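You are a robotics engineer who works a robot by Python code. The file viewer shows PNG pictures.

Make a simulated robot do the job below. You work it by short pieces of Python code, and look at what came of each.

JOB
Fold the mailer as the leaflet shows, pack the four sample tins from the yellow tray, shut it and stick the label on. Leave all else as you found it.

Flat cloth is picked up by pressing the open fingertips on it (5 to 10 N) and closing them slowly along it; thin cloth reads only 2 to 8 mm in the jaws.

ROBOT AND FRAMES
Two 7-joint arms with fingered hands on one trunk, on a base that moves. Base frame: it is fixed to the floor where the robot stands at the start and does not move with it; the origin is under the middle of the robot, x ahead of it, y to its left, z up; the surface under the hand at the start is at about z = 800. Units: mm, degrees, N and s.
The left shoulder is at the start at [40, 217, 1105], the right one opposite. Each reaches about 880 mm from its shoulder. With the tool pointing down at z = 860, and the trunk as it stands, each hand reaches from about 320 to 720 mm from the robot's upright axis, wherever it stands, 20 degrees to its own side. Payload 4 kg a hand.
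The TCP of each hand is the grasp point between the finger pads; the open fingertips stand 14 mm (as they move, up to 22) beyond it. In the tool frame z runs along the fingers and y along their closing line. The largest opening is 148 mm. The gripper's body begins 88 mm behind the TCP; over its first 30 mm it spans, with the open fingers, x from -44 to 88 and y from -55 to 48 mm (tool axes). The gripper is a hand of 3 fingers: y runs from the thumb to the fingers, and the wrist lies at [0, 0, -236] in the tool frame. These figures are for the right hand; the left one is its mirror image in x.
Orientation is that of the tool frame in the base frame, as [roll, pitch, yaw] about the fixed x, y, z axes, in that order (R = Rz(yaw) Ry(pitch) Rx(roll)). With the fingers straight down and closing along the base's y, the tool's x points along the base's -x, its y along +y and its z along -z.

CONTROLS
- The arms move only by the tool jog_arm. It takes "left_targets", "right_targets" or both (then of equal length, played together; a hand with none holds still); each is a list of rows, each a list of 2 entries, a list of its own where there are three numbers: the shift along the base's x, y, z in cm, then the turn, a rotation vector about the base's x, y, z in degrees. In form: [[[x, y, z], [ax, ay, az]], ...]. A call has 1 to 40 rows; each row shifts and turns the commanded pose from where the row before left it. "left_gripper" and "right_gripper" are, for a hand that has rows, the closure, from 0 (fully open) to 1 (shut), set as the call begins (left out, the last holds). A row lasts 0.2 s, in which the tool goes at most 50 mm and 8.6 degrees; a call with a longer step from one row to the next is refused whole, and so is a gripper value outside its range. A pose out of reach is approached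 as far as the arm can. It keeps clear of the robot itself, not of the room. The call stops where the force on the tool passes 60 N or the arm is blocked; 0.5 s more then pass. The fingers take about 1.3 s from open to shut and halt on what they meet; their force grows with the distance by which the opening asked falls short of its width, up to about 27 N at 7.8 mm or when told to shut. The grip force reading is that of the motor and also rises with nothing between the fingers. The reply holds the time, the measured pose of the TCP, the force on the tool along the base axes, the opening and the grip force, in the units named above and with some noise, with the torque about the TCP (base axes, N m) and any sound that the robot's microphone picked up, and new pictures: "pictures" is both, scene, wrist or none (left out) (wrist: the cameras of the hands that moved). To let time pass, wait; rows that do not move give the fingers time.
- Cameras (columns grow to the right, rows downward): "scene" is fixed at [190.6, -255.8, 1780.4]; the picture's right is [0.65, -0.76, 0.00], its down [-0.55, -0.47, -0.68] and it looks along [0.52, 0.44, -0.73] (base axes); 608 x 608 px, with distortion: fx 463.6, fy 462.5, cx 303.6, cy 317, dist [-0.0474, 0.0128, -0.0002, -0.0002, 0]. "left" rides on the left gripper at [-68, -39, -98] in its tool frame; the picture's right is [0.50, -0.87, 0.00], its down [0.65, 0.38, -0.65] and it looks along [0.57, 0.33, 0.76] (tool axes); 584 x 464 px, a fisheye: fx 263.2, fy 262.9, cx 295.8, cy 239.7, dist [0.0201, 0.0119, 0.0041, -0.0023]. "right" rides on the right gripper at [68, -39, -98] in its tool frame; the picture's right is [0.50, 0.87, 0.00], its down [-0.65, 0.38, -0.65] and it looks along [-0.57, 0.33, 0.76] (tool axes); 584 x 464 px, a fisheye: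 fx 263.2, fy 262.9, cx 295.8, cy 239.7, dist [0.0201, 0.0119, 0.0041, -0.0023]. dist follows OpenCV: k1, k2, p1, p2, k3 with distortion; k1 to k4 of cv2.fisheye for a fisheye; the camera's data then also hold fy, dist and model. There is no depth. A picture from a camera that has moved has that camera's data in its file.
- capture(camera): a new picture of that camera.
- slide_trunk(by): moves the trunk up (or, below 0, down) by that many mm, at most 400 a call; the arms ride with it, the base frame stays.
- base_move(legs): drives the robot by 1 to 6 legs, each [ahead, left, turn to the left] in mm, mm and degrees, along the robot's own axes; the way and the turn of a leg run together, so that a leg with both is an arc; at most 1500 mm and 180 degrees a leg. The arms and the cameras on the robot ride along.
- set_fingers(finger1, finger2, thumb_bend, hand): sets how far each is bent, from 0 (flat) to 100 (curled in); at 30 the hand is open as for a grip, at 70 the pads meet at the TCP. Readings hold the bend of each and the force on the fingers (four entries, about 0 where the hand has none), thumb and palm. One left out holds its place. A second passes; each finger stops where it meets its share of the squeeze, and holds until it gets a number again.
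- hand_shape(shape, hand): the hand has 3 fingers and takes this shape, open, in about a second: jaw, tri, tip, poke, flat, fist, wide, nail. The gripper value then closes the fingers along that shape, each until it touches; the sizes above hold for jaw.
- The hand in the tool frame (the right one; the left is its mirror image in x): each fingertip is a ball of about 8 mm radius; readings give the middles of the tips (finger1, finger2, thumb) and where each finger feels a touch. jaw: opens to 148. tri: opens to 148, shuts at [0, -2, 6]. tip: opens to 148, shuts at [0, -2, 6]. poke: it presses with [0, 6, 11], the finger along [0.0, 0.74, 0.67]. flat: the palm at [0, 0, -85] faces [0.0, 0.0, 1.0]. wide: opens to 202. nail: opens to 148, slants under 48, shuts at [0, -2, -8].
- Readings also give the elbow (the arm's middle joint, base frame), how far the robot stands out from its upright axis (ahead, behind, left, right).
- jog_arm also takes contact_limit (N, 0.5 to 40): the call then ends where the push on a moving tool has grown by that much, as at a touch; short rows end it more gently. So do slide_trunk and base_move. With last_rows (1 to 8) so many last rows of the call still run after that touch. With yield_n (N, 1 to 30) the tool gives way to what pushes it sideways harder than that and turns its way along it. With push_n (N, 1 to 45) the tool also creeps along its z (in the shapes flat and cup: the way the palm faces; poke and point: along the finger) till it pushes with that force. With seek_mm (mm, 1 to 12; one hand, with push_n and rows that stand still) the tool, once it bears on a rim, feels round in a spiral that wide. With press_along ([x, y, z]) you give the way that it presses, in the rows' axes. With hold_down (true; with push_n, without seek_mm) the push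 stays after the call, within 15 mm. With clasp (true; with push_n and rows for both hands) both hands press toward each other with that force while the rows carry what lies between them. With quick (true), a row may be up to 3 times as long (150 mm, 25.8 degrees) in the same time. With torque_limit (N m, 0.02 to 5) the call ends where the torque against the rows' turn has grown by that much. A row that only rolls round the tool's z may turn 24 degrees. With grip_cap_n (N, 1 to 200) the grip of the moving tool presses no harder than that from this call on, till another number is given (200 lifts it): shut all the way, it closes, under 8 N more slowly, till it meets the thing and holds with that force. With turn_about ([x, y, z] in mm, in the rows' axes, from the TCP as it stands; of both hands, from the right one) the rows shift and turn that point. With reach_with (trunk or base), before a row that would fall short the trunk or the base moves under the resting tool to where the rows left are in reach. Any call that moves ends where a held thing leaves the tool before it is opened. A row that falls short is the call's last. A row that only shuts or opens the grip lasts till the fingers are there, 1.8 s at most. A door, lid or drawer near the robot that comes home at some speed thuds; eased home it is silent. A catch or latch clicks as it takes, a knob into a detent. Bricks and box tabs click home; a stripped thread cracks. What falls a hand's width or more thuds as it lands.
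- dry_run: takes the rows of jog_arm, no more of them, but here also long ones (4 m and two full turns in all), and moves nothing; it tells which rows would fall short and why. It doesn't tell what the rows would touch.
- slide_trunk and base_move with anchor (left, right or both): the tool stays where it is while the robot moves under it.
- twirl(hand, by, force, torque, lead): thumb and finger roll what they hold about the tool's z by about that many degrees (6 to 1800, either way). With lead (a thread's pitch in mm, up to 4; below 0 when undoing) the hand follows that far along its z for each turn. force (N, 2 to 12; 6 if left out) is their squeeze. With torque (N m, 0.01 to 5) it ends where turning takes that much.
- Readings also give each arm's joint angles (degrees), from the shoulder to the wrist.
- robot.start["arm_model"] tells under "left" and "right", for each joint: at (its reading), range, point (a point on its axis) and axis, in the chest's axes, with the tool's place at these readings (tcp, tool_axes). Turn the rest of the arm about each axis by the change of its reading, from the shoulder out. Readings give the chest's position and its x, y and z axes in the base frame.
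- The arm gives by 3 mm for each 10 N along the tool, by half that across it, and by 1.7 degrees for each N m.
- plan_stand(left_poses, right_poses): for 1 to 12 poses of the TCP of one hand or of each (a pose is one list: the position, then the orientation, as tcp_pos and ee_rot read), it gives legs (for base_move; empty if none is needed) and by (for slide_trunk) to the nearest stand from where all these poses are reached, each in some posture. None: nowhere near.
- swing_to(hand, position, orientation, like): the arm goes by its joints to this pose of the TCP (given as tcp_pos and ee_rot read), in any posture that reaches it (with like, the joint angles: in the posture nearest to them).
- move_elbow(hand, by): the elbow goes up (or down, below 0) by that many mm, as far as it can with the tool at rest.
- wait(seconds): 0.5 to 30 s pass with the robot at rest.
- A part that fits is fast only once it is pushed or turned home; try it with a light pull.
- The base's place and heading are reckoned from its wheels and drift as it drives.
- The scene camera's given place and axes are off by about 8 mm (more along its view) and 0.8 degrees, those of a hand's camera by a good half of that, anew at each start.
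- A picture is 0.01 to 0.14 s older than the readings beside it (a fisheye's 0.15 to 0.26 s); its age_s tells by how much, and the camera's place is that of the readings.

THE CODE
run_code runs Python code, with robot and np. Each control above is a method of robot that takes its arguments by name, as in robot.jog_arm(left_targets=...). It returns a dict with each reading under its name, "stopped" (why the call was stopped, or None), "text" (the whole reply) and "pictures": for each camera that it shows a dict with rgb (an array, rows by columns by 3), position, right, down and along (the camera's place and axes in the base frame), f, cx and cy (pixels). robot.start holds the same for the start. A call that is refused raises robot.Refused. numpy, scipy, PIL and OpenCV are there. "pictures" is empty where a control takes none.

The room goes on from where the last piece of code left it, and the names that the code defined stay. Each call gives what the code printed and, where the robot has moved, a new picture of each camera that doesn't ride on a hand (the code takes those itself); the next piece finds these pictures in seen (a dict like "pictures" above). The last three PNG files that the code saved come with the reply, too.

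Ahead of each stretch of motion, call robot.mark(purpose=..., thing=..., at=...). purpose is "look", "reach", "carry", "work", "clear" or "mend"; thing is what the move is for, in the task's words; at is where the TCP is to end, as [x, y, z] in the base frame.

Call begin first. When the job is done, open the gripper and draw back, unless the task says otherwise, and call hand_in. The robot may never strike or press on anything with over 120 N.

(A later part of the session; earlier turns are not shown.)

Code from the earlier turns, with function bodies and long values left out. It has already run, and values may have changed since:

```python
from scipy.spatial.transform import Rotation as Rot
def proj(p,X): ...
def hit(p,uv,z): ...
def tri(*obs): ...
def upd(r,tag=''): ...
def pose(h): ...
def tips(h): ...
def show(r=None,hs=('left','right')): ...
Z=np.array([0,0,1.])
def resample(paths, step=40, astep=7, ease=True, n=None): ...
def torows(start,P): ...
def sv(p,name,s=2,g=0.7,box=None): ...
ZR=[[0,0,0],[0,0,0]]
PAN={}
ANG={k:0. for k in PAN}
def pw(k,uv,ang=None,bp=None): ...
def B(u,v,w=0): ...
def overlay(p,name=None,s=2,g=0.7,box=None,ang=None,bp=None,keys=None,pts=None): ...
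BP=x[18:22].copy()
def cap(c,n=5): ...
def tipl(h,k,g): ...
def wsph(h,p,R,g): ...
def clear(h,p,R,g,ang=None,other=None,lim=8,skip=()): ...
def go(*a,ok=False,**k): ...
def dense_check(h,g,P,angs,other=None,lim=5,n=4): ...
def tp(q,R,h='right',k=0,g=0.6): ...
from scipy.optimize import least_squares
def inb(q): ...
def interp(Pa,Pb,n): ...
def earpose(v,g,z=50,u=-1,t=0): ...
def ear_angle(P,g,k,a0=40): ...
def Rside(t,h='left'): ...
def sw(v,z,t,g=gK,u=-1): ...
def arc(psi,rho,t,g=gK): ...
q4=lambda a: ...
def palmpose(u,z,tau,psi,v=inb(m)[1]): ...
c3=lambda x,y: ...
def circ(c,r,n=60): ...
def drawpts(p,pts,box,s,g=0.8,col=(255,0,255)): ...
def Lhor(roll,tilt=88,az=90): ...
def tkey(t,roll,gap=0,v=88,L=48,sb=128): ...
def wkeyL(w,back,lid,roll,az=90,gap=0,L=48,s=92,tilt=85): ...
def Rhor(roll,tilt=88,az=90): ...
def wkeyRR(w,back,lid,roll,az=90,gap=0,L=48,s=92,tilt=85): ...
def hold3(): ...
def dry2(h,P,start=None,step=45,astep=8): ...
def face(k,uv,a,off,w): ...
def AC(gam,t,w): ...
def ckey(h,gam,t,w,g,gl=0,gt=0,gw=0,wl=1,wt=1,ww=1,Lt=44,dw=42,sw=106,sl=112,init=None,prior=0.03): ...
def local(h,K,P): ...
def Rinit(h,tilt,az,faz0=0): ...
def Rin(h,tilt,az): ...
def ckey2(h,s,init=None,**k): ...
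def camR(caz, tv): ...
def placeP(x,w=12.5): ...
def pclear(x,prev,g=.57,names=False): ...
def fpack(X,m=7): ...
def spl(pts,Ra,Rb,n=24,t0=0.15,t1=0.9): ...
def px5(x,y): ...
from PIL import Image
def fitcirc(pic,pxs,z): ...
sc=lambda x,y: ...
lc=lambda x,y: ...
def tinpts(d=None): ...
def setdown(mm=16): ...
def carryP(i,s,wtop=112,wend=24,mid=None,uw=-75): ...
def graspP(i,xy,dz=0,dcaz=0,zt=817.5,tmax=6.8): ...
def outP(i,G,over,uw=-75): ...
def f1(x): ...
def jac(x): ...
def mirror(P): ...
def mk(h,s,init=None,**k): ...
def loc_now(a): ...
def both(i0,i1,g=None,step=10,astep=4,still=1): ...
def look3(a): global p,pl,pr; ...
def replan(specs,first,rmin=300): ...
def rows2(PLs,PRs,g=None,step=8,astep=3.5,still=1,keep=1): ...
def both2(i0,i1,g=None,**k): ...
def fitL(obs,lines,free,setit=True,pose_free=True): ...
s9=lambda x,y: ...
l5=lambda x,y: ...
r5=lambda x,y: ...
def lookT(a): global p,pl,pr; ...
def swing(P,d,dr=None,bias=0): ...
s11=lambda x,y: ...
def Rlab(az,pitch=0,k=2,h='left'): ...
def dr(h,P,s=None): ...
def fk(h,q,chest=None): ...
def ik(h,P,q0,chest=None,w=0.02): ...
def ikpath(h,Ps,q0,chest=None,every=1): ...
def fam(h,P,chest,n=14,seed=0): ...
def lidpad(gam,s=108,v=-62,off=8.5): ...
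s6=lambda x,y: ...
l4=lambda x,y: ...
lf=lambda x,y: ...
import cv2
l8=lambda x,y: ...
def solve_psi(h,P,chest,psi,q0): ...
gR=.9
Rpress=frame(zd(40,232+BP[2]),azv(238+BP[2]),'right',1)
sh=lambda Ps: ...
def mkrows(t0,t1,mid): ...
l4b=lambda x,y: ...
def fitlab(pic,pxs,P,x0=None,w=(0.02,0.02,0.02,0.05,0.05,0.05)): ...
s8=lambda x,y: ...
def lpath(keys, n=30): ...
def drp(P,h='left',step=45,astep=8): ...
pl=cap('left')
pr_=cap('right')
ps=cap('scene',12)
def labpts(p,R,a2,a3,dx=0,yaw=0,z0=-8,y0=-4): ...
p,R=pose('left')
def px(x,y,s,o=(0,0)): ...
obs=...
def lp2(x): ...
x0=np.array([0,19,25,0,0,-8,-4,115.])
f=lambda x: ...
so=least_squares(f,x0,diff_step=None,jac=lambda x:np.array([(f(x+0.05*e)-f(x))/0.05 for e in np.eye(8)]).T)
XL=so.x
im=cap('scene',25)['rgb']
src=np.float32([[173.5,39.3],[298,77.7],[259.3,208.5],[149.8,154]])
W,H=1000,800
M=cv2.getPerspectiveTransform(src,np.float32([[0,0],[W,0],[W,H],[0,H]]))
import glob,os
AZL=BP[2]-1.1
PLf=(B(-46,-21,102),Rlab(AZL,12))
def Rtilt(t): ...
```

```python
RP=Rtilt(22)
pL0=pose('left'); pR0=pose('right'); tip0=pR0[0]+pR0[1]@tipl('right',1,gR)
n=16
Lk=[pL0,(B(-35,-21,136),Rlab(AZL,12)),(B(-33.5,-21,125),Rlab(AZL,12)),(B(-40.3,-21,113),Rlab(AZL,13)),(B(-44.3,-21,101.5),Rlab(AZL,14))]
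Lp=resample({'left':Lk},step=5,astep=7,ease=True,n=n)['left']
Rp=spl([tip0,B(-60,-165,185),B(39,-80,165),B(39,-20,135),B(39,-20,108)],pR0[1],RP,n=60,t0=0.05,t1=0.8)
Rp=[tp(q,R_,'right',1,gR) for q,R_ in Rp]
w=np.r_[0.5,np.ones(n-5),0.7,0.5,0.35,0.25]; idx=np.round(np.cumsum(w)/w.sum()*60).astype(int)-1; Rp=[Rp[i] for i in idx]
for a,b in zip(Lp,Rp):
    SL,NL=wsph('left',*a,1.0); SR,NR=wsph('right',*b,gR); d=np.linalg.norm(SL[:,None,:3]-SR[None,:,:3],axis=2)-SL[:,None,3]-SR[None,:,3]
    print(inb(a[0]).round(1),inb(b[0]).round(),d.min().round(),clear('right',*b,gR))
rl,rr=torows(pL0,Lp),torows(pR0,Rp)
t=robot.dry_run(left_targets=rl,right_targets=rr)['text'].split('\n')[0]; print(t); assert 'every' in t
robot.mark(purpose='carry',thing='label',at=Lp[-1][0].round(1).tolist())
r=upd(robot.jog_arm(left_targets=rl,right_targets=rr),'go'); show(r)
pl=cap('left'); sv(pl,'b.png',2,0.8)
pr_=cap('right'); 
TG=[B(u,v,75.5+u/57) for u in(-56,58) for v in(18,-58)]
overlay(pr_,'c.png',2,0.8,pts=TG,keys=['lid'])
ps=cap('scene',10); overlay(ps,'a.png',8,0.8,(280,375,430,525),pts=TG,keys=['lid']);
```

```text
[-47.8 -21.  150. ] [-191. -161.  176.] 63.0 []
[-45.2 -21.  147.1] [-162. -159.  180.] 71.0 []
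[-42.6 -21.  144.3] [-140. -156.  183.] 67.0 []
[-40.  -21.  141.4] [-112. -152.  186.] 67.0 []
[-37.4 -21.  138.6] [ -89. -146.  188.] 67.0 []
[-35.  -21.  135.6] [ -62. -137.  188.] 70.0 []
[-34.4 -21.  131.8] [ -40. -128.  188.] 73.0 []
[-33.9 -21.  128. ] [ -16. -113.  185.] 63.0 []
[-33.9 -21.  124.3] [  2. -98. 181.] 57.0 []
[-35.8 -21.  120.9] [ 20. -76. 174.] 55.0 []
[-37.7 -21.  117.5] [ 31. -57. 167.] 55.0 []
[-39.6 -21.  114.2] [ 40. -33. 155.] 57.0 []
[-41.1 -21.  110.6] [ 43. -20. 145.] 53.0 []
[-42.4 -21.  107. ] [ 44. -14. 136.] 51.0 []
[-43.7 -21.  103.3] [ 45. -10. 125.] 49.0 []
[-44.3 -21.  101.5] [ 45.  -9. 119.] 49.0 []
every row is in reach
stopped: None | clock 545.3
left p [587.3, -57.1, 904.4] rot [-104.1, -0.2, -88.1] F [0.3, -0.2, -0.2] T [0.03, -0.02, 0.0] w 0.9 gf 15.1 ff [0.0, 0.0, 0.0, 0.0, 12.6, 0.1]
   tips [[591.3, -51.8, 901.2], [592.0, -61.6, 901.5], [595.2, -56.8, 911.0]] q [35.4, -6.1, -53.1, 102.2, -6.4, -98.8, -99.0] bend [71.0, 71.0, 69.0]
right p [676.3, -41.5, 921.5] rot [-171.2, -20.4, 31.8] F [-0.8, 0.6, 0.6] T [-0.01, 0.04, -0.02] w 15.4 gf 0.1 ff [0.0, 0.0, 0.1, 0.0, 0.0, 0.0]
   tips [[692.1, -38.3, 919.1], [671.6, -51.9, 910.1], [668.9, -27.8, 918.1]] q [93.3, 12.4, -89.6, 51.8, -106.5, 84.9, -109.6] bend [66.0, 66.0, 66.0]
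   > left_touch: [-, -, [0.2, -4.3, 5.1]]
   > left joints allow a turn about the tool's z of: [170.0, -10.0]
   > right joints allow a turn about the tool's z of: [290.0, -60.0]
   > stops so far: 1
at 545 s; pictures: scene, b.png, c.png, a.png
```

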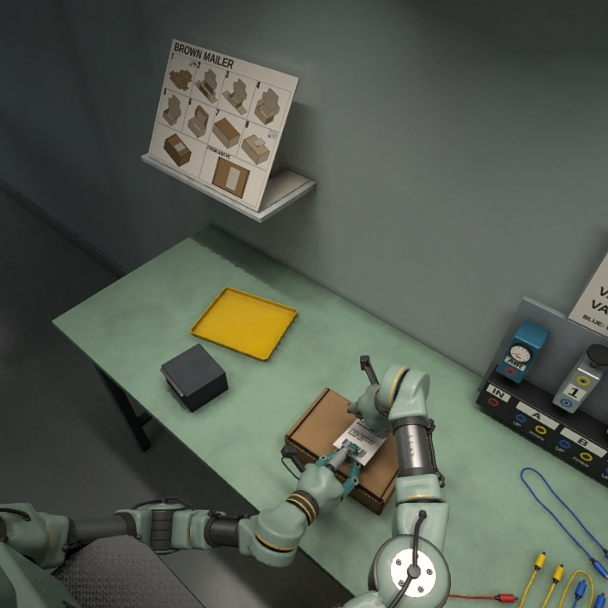

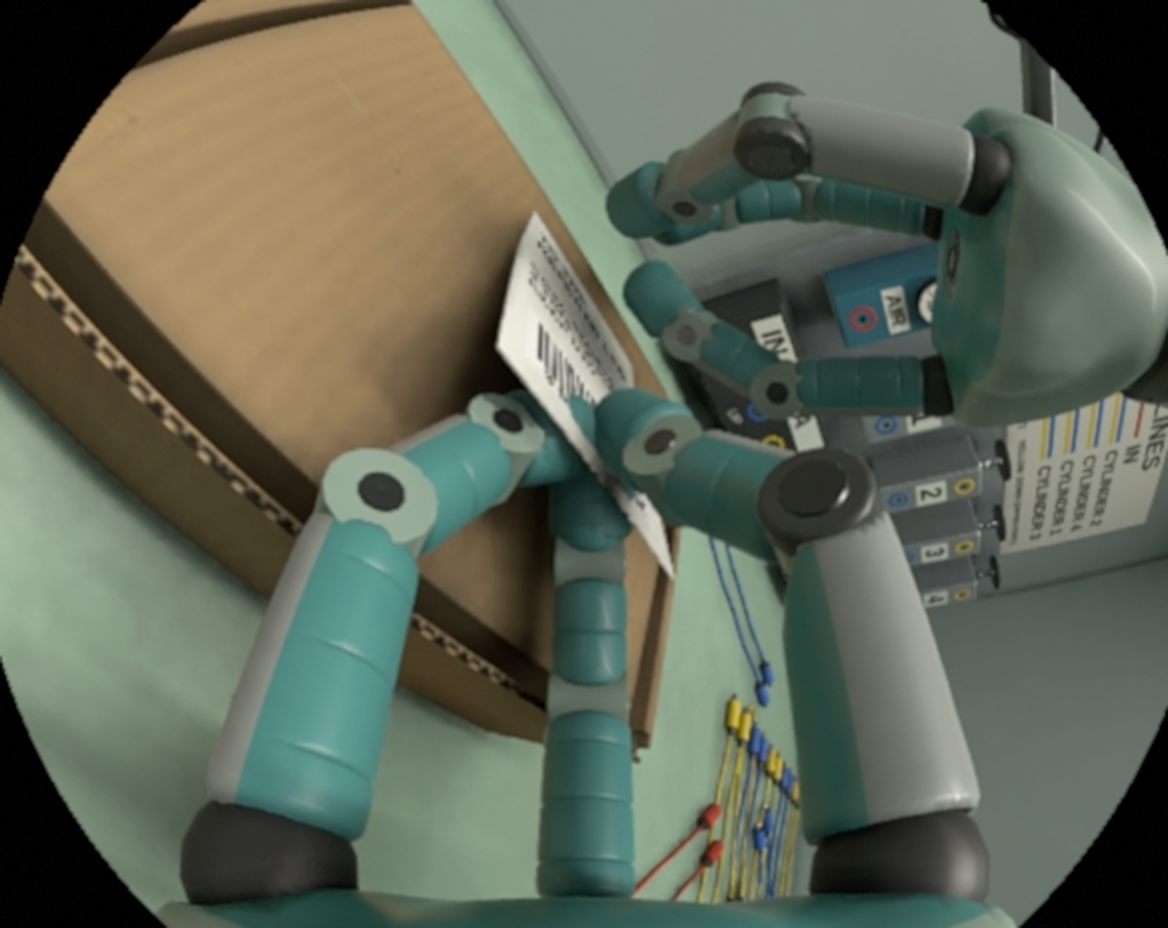

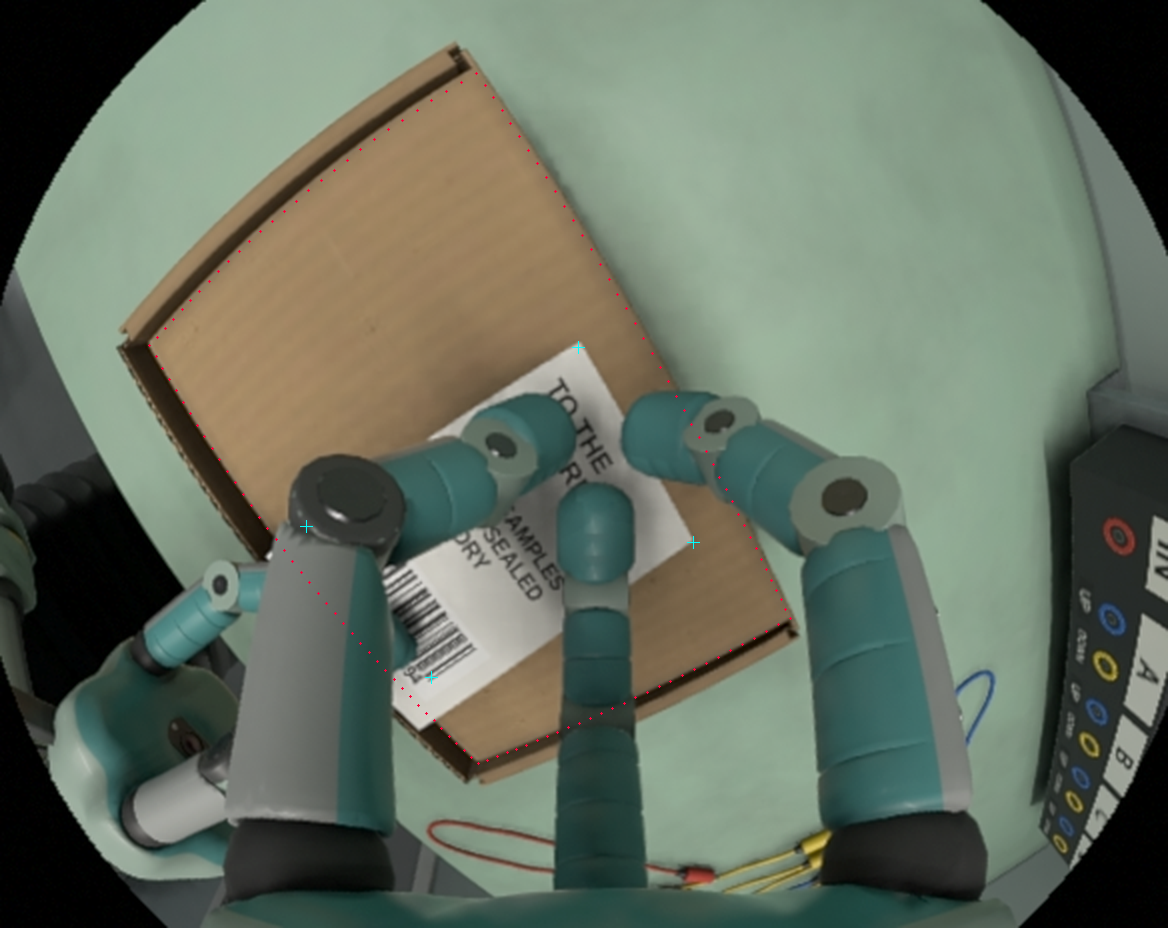

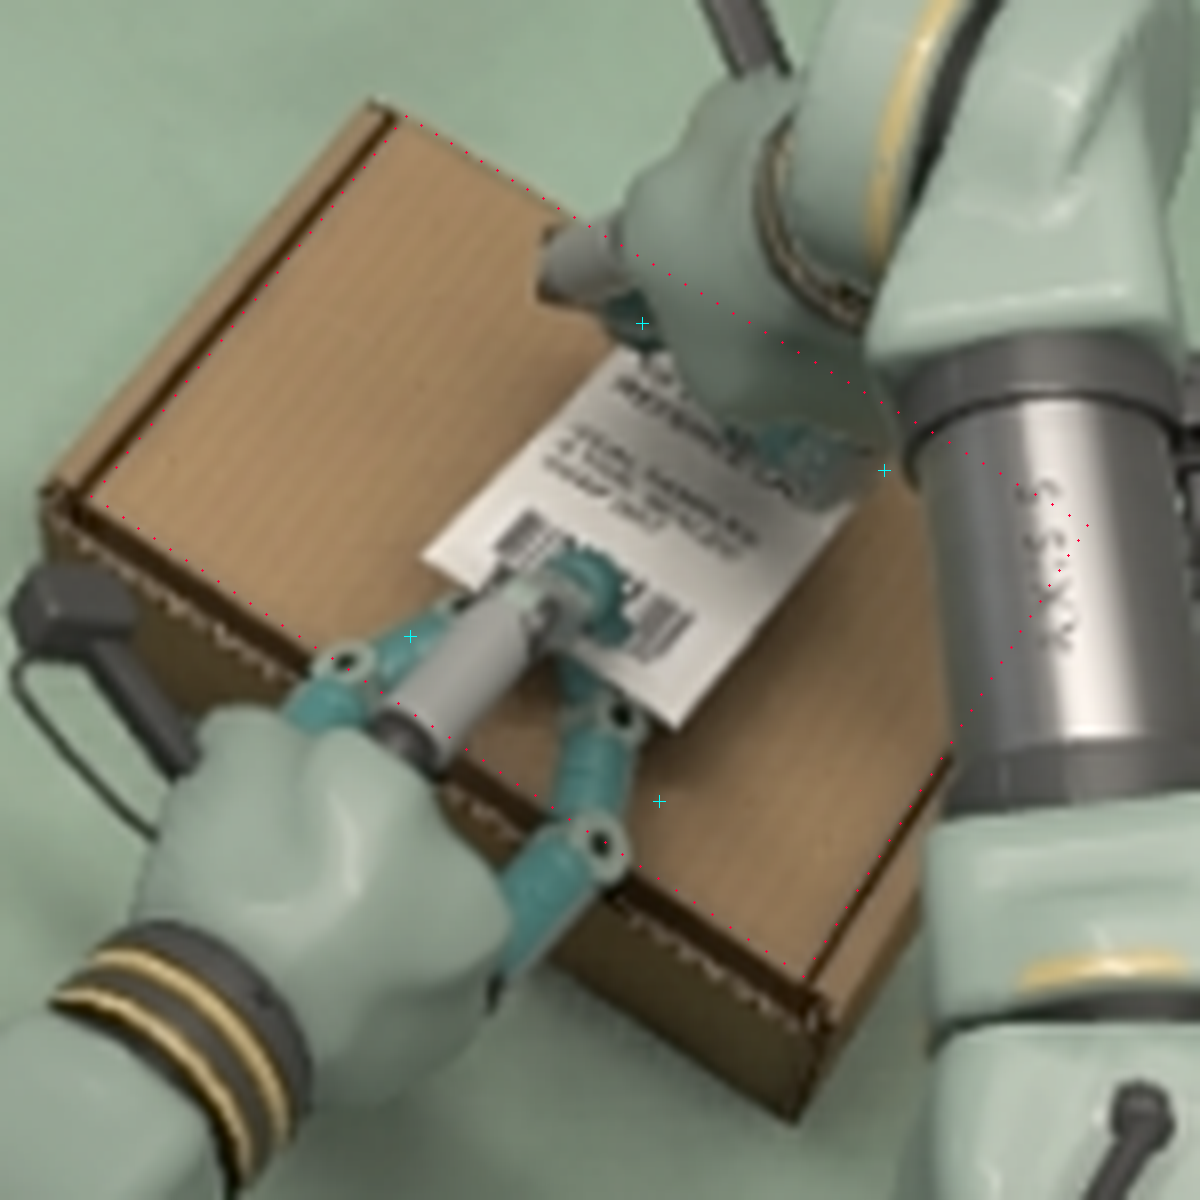

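```python
P1=tp(B(39,-20,88),RP,'right',1,gR)
robot.mark(purpose='work',thing='label',at=tp(B(39,-20,84),RP,'right',1,gR)[0].round(1).tolist())
r=go(right=[P1],step=8)
r=upd(robot.jog_arm(right_targets=[ZR]*6,push_n=6,press_along=[0,0,-1],hold_down=True),'go'); show(r)
print(inb(tips('right')[1]).round(1))
pl=cap('left'); sv(pl,'b.png',2,0.8)
pr_=cap('right'); overlay(pr_,'c.png',2,0.8,pts=TG,keys=['lid'])
ps=cap('scene',10); overlay(ps,'a.png',8,0.8,(280,375,430,525),pts=TG,keys=['lid']);
```

```text
stopped: None | clock 548.7
left p [587.5, -57.1, 904.4] rot [-104.1, -0.2, -88.1] F [1.8, 0.4, -1.3] T [0.0, 0.06, 0.04] w 0.9 gf 15.2 ff [0.0, 0.0, 0.1, 0.0, 12.3, 0.0]
   tips [[591.5, -51.8, 901.2], [592.2, -61.6, 901.5], [595.4, -56.8, 911.0]] q [35.4, -6.1, -53.0, 102.1, -6.3, -98.7, -99.0] bend [71.0, 71.0, 69.0]
right p [674.2, -39.8, 894.3] rot [-171.1, -20.3, 31.5] F [-0.9, 0.4, 5.2] T [-0.04, 0.03, 0.0] w 14.9 gf 0.0 ff [0.0, 4.9, 0.0, 0.0, 0.0, 0.0]
   tips [[690.0, -36.7, 891.8], [670.4, -48.4, 885.5], [666.9, -26.1, 891.0]] q [90.7, 12.9, -89.7, 53.1, -107.3, 82.1, -107.3] bend [66.0, 68.0, 66.0]
   > left_mean force: [0.43, -0.05, -0.37]
   > left_touch: [-, -, [-0.3, -4.8, 5.1]]
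   > right_mean force: [-0.58, -0.22, 2.41]
   > right_still pressing with: 6
   > right_touch: [-, [-11.7, 3.0, 12.9], -]
   > right joints allow a turn about the tool's z of: [290.0, -60.0]
   > stops so far: 1
[ 39.6 -16.9  83.5]
at 549 s; pictures: scene, b.png, c.png, a.png
```

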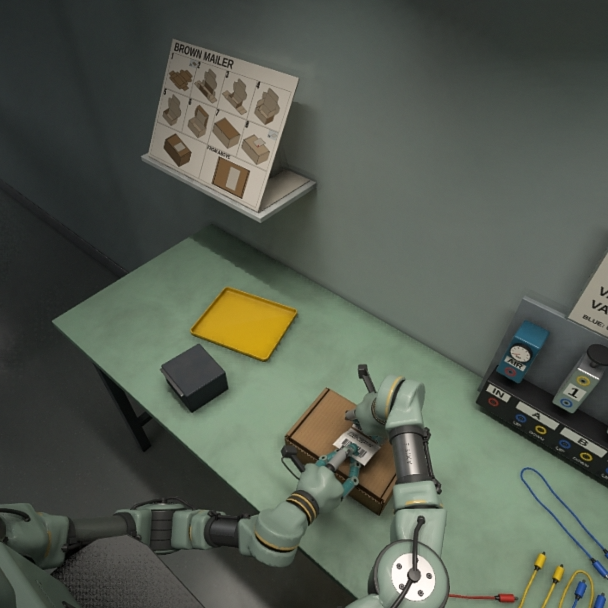

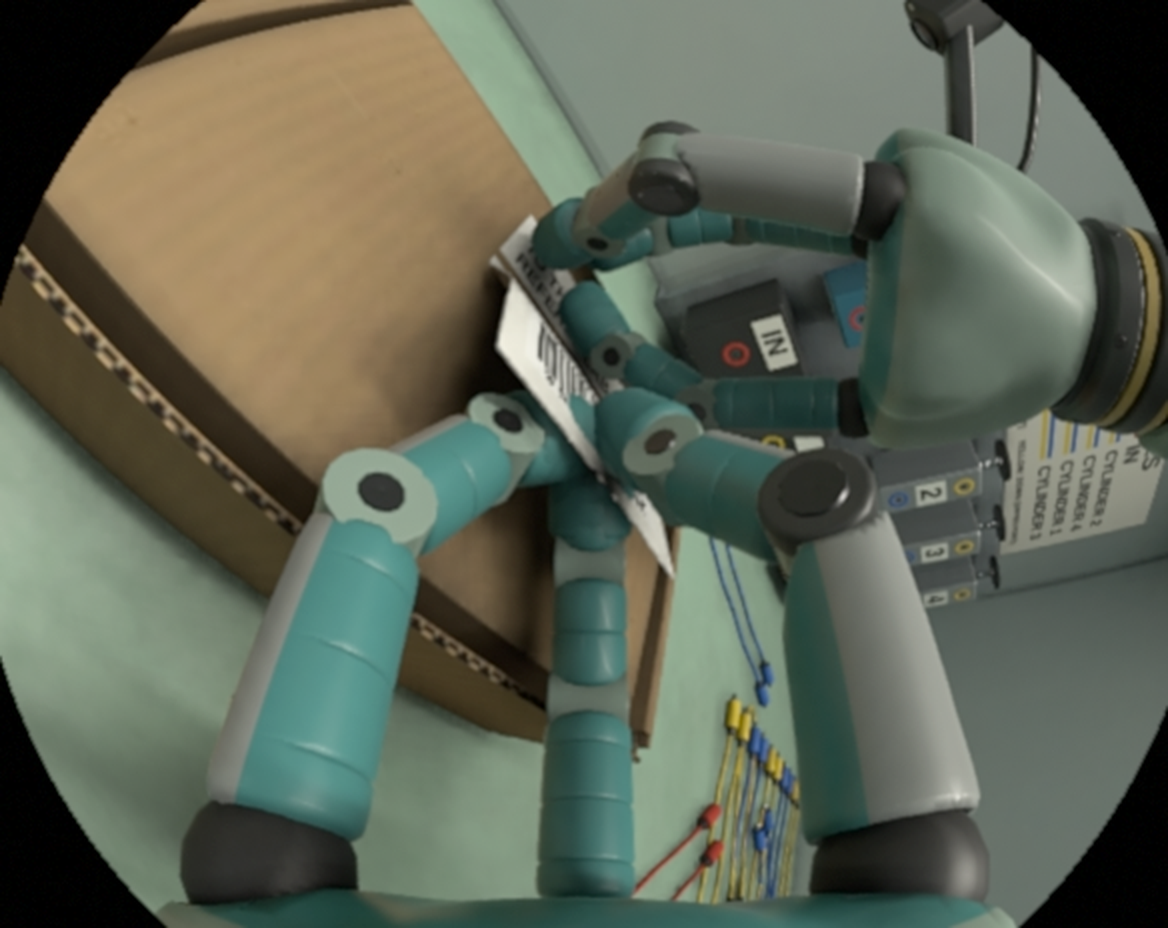

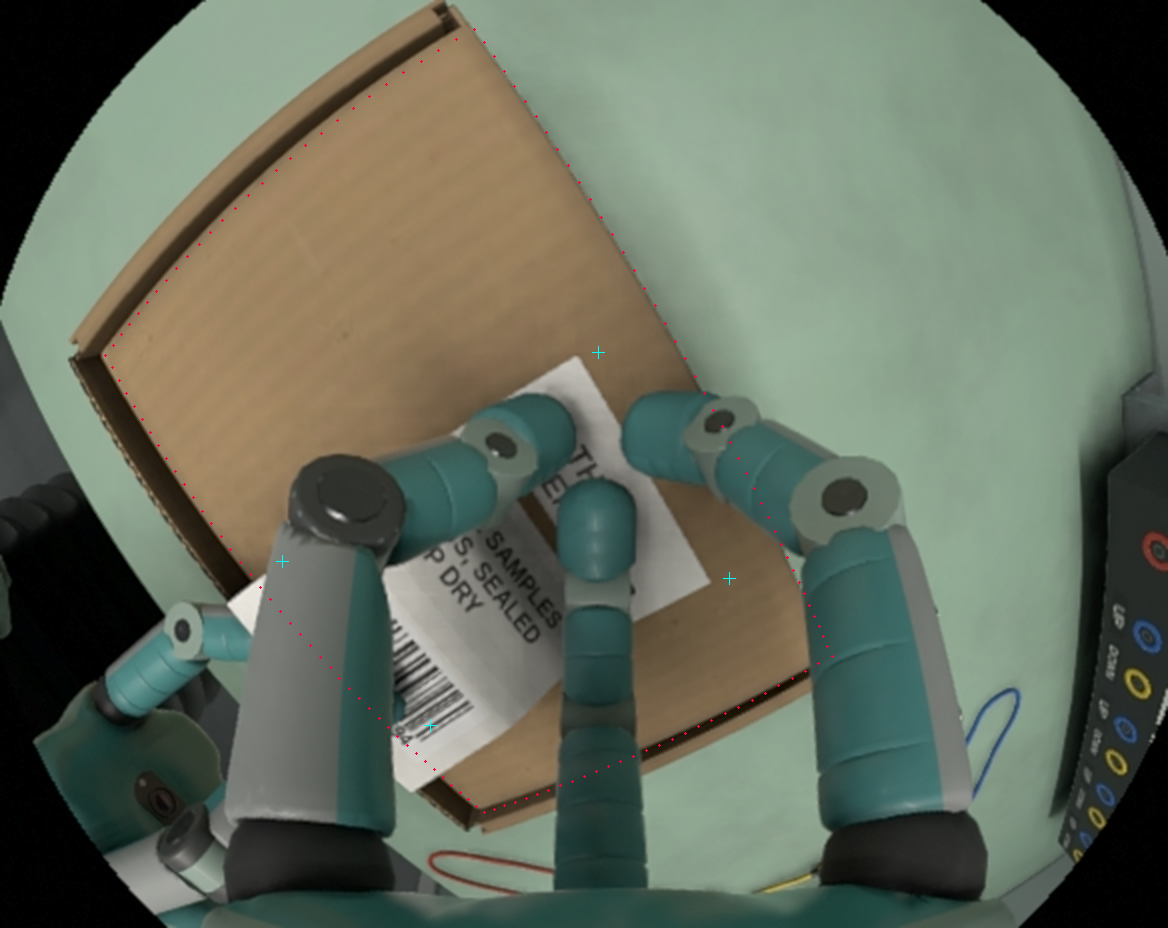

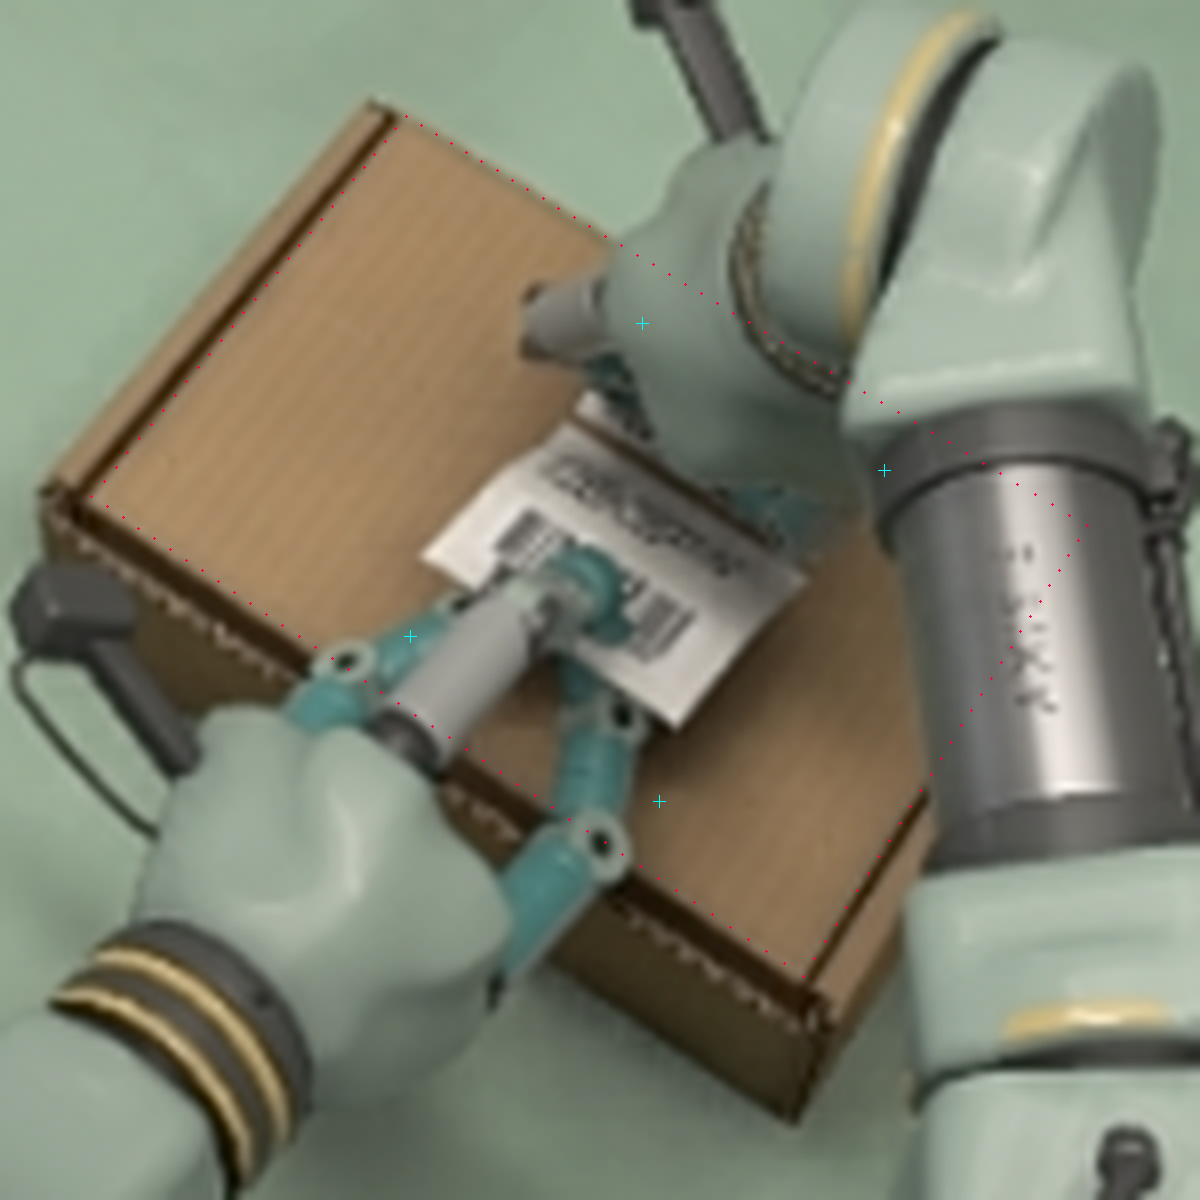

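```python
for nm,c,q in [('R far-left',pr_,px(578,356,2)),('R far-right',pr_,px(710,581,2)),('R seg3 near edge',pr_,px(541,506,2)),('R seg2 far edge',pr_,px(520,503,2)),
               ('L far-left',pl,px(530,215,2)),('L seg3 near-left',pl,px(498,250,2)),('L seg2 far-left',pl,px(489,260,2)),
               ('S seg3 near-left',ps,px(574,411,8,(280,375))),('S seg2 far-left',ps,px(566,422,8,(280,375))),('S seg2 far-right',ps,px(806,579,8,(280,375)))]:
    print(nm,inb(hit(c,q,878)).round(1))
print(inb(tri((pl,px(489,260,2)),(ps,px(566,422,8,(280,375))))[0]).round(1), inb(tri((pl,px(498,250,2)),(ps,px(574,411,8,(280,375))))[0]).round(1))
pl=cap('left',10); sv(pl,'b.png',8,0.8,(225,90,345,220))
pr_=cap('right',10); sv(pr_,'c.png',5,0.8,(170,165,380,405))
```

```text
R far-left [53.2 19.8 76. ]
R far-right [ 52.5 -55.5  76. ]
R seg3 near edge [23.8 -9.  76. ]
R seg2 far edge [19.5 -5.3 76. ]
L far-left [48.  19.5 76. ]
L seg3 near-left [16.8 20.  76. ]
L seg2 far-left [ 9.4 20.1 76. ]
S seg3 near-left [24.1 18.9 76. ]
S seg2 far-left [20.  18.8 76. ]
S seg2 far-right [ 18.4 -57.   76. ]
[22.8 19.  68.7] [26.2 19.1 71. ]
at 549 s; pictures: b.png, c.png
```

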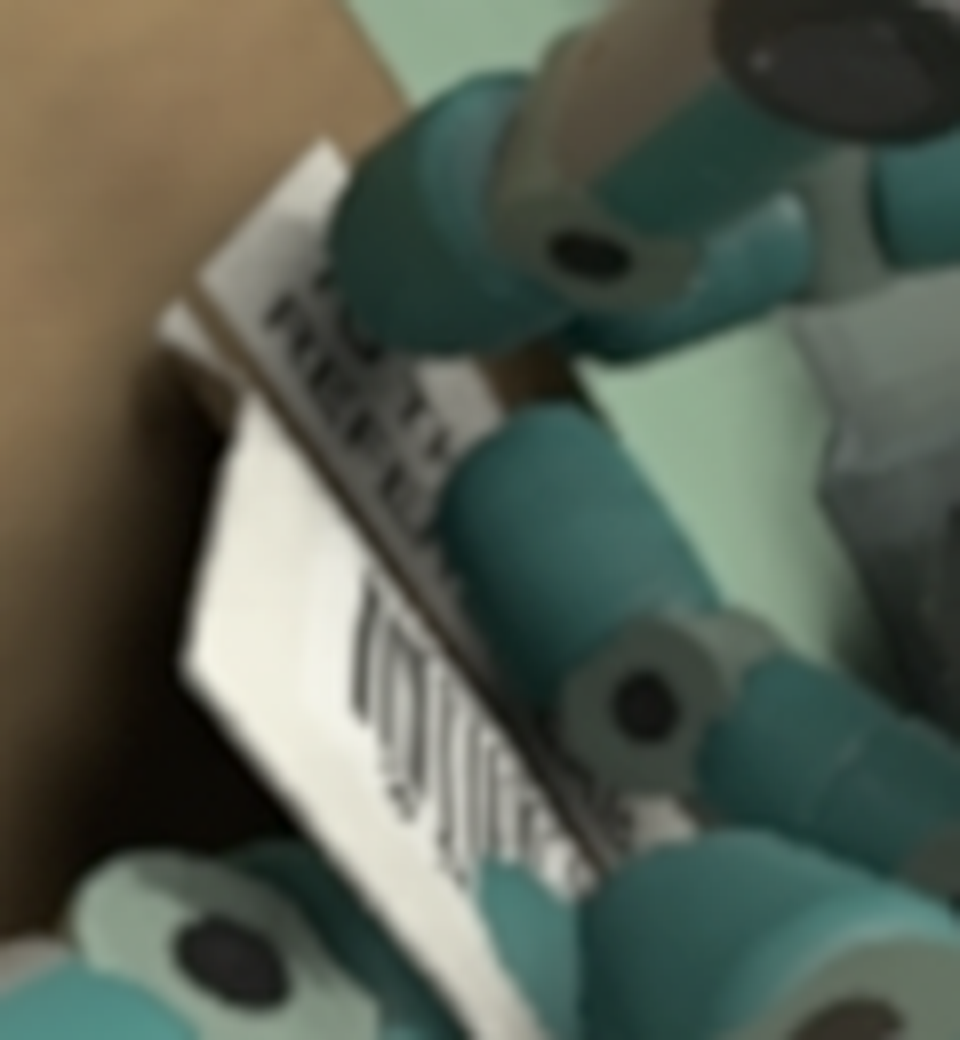

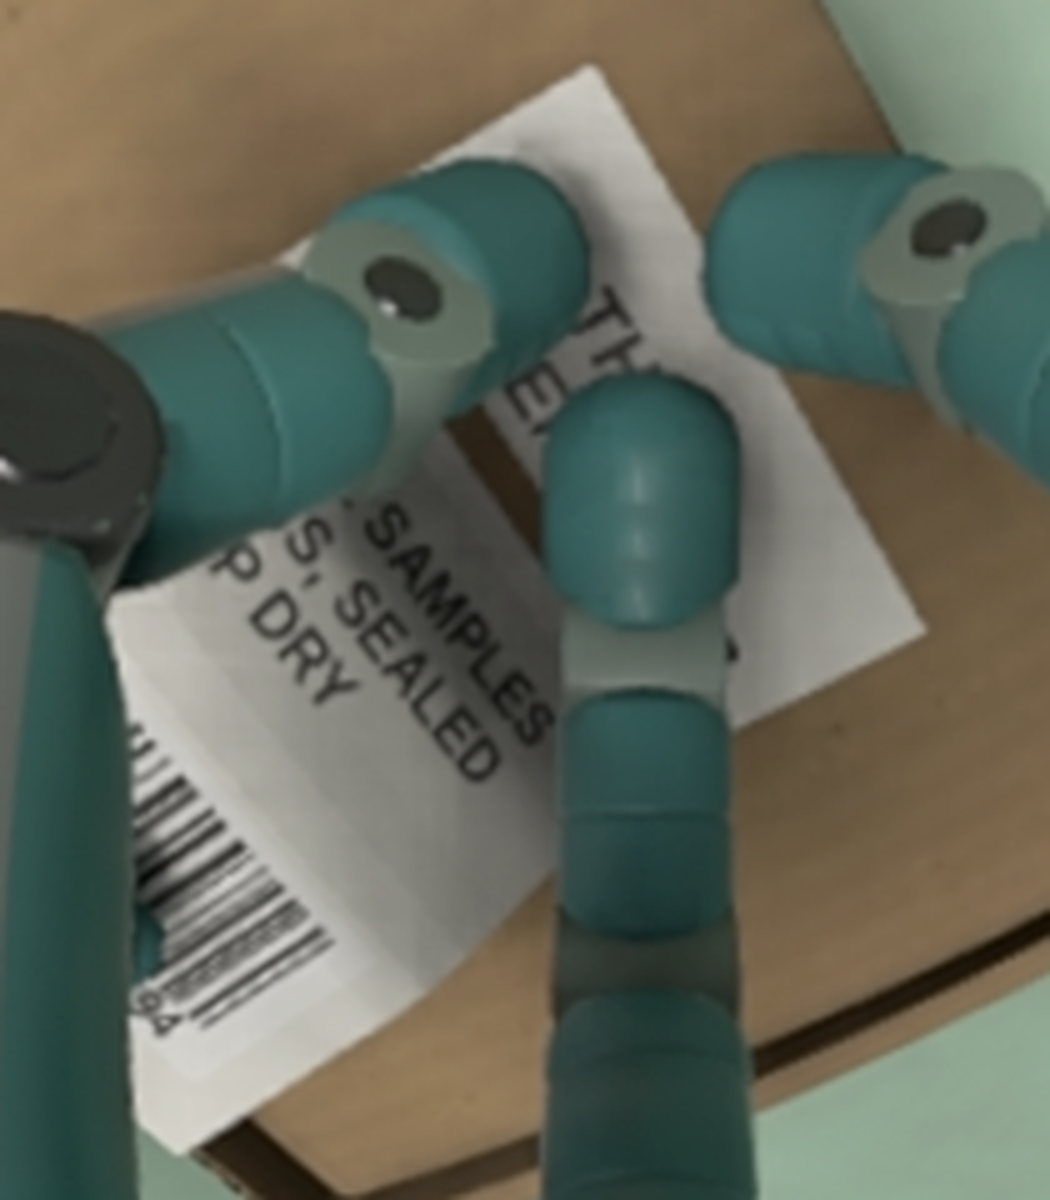

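```python
pL0=pose('left'); RL=pL0[1]
PW=[(B(-70,-21,103),RL),(B(-100,-18,106),RL),(B(-135,0,118),RL)]
dense_check('left',1.0,[pL0]+PW,ANG,lim=10)
P=tp(B(-42,-20,83),RP,'right',1,gR); SL,NL=wsph('left',*PW[-1],0.8); SR,NR=wsph('right',*P,gR); print((np.linalg.norm(SL[:,None,:3]-SR[None,:,:3],axis=2)-SL[:,None,3]-SR[None,:,3]).min())
t=dr('left',PW); print(t); assert 'every' in t
robot.mark(purpose='clear',thing='label',at=PW[-1][0].round(1).tolist())
r=upd(robot.set_fingers(thumb_bend=58,hand='left'),'go'); show(r)
pl=cap('left'); sv(pl,'b.png',2,0.8)
```

```text
{'0:front/f1m': 6.0, '0:lid/f0m': 6.0, '0:tuck/f1m': 10.0, '0:tuck/f0m': 8.0, '1:front/f1m': 7.0, '2:DECK/wrist': 1.0}
35.69222040987596
every row is in reach
stopped: None | clock 550.3
left p [586.8, -56.9, 904.9] rot [-104.0, -0.2, -88.1] F [-0.7, -0.4, -1.2] T [-0.04, 0.02, 0.0] w 13.0 gf 0.2 ff [0.0, 0.0, 0.1, 0.0, 0.1, 0.1]
   tips [[590.2, -51.4, 909.8], [590.7, -62.3, 908.9], [599.7, -56.3, 935.0]] q [35.4, -6.1, -53.0, 102.1, -6.4, -98.7, -99.0] bend [73.0, 73.0, 57.0]
right p [674.0, -39.3, 895.8] rot [-171.1, -20.5, 31.4] F [-0.2, 0.6, 7.7] T [0.0, 0.03, -0.01] w 14.5 gf 0.0 ff [0.1, 7.6, 0.0, 0.0, 0.0, 0.0]
   tips [[689.8, -36.2, 893.4], [669.8, -48.9, 886.1], [666.7, -25.6, 892.5]] q [90.8, 12.8, -89.7, 53.0, -107.2, 82.0, -107.4] bend [66.0, 67.0, 66.0]
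   > left_mean force: [1.45, -0.01, -0.88]
   > right_mean force: [-0.97, 0.3, 6.33]
   > right_still pressing with: 6
   > right_touch: [-, [-12.8, 3.2, 13.7], -]
   > stops so far: 1
at 550 s; pictures: scene, b.png
```

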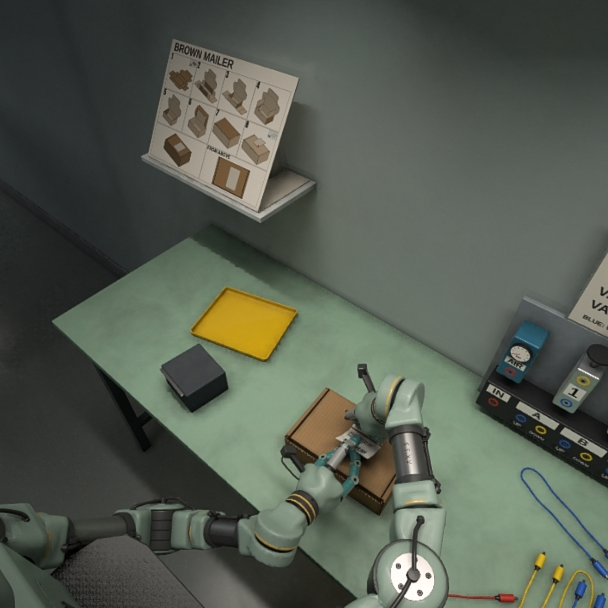

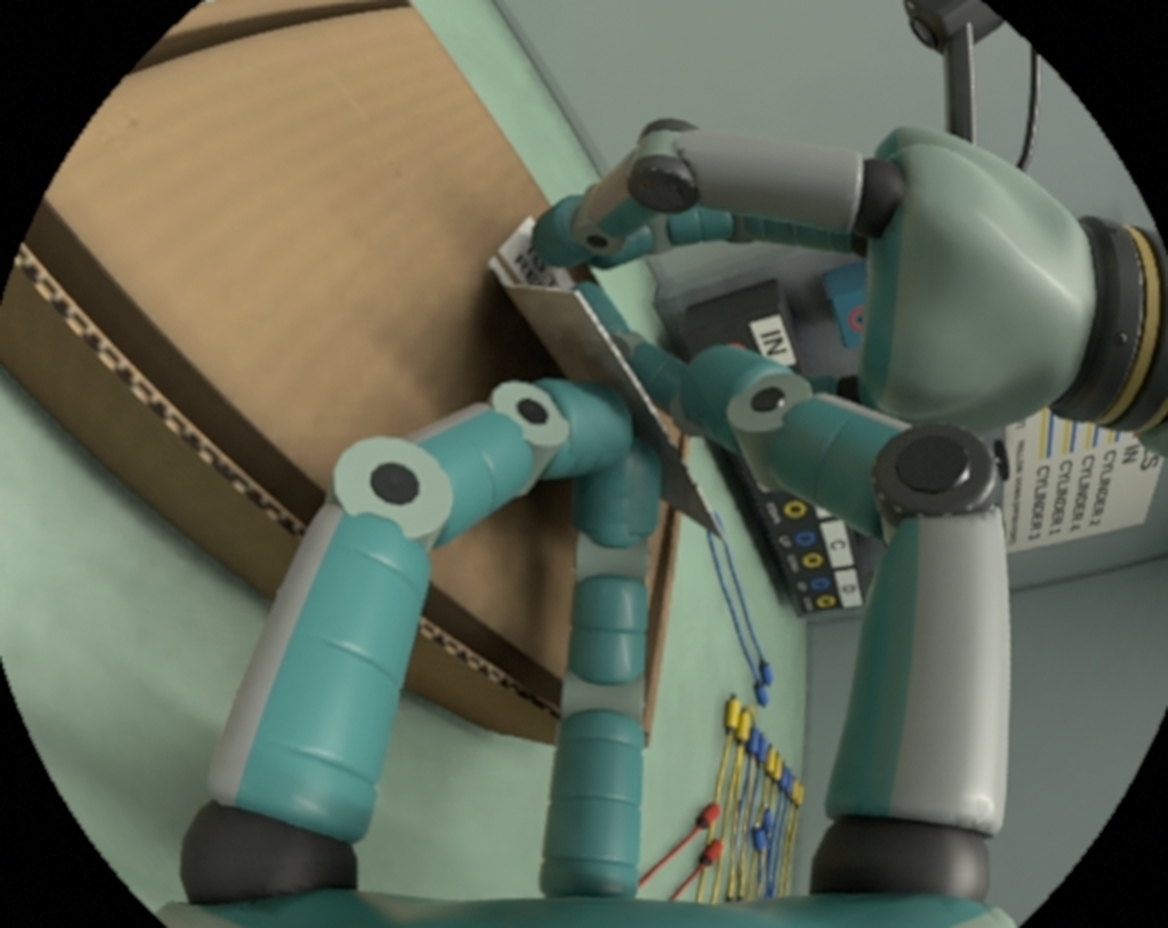

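```python
pL0=pose('left'); RL=pL0[1]
PW=[(B(-68,-21,102.5),RL),(B(-95,-19,105),RL),(B(-120,10,130),RL)]
dense_check('left',1.0,[pL0]+PW,ANG,lim=10)
P=tp(B(-42,-20,83),RP,'right',1,gR); SL,NL=wsph('left',*PW[-1],0.8); SR,NR=wsph('right',*P,gR); print((np.linalg.norm(SL[:,None,:3]-SR[None,:,:3],axis=2)-SL[:,None,3]-SR[None,:,3]).min())
t=dr('left',PW); print(t); assert 'every' in t
robot.mark(purpose='clear',thing='label',at=PW[-1][0].round(1).tolist())
r=go(left=PW,step=12); show(r)
pl=cap('left'); sv(pl,'b.png',2,0.8)
pr_=cap('right'); overlay(pr_,'c.png',2,0.8,pts=TG,keys=['lid'])
ps=cap('scene',10); overlay(ps,'a.png',8,0.8,(280,375,430,525),pts=TG,keys=['lid']);
```

```text
{'0:front/f1m': 6.0, '0:lid/f0m': 7.0, '0:tuck/f1m': 8.0, '0:tuck/f0m': 8.0, '1:front/f1m': 6.0}
17.45725029909746
every row is in reach
stopped: None | clock 552.8
left p [509.3, -29.6, 931.4] rot [-104.1, -0.2, -88.1] F [-0.2, 0.9, 0.0] T [-0.01, 0.0, -0.01] w 13.0 gf 0.1 ff [0.0, 0.1, 0.0, 0.0, 0.0, 0.0]
   tips [[512.7, -24.1, 936.3], [513.2, -35.0, 935.4], [522.3, -29.0, 961.4]] q [31.2, -4.1, -56.7, 121.2, -0.4, -117.2, -97.4] bend [73.0, 73.0, 57.0]
right p [675.4, -37.8, 895.8] rot [-171.1, -20.5, 31.4] F [0.3, 2.6, 6.9] T [0.01, 0.01, 0.0] w 15.1 gf 0.1 ff [0.1, 6.4, 0.1, 0.0, 0.0, 0.1]
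   tips [[691.2, -34.7, 893.4], [669.8, -49.4, 884.1], [668.1, -24.1, 892.5]] q [91.0, 12.7, -89.7, 52.9, -107.1, 82.2, -107.5] bend [66.0, 66.0, 66.0]
   > right_still pressing with: 6
   > right_touch: [-, [-14.9, 3.4, 14.7], -]
   > left joints allow a turn about the tool's z of: [180.0, 0.0]
   > stops so far: 1
at 553 s; pictures: scene, b.png, c.png, a.png
```

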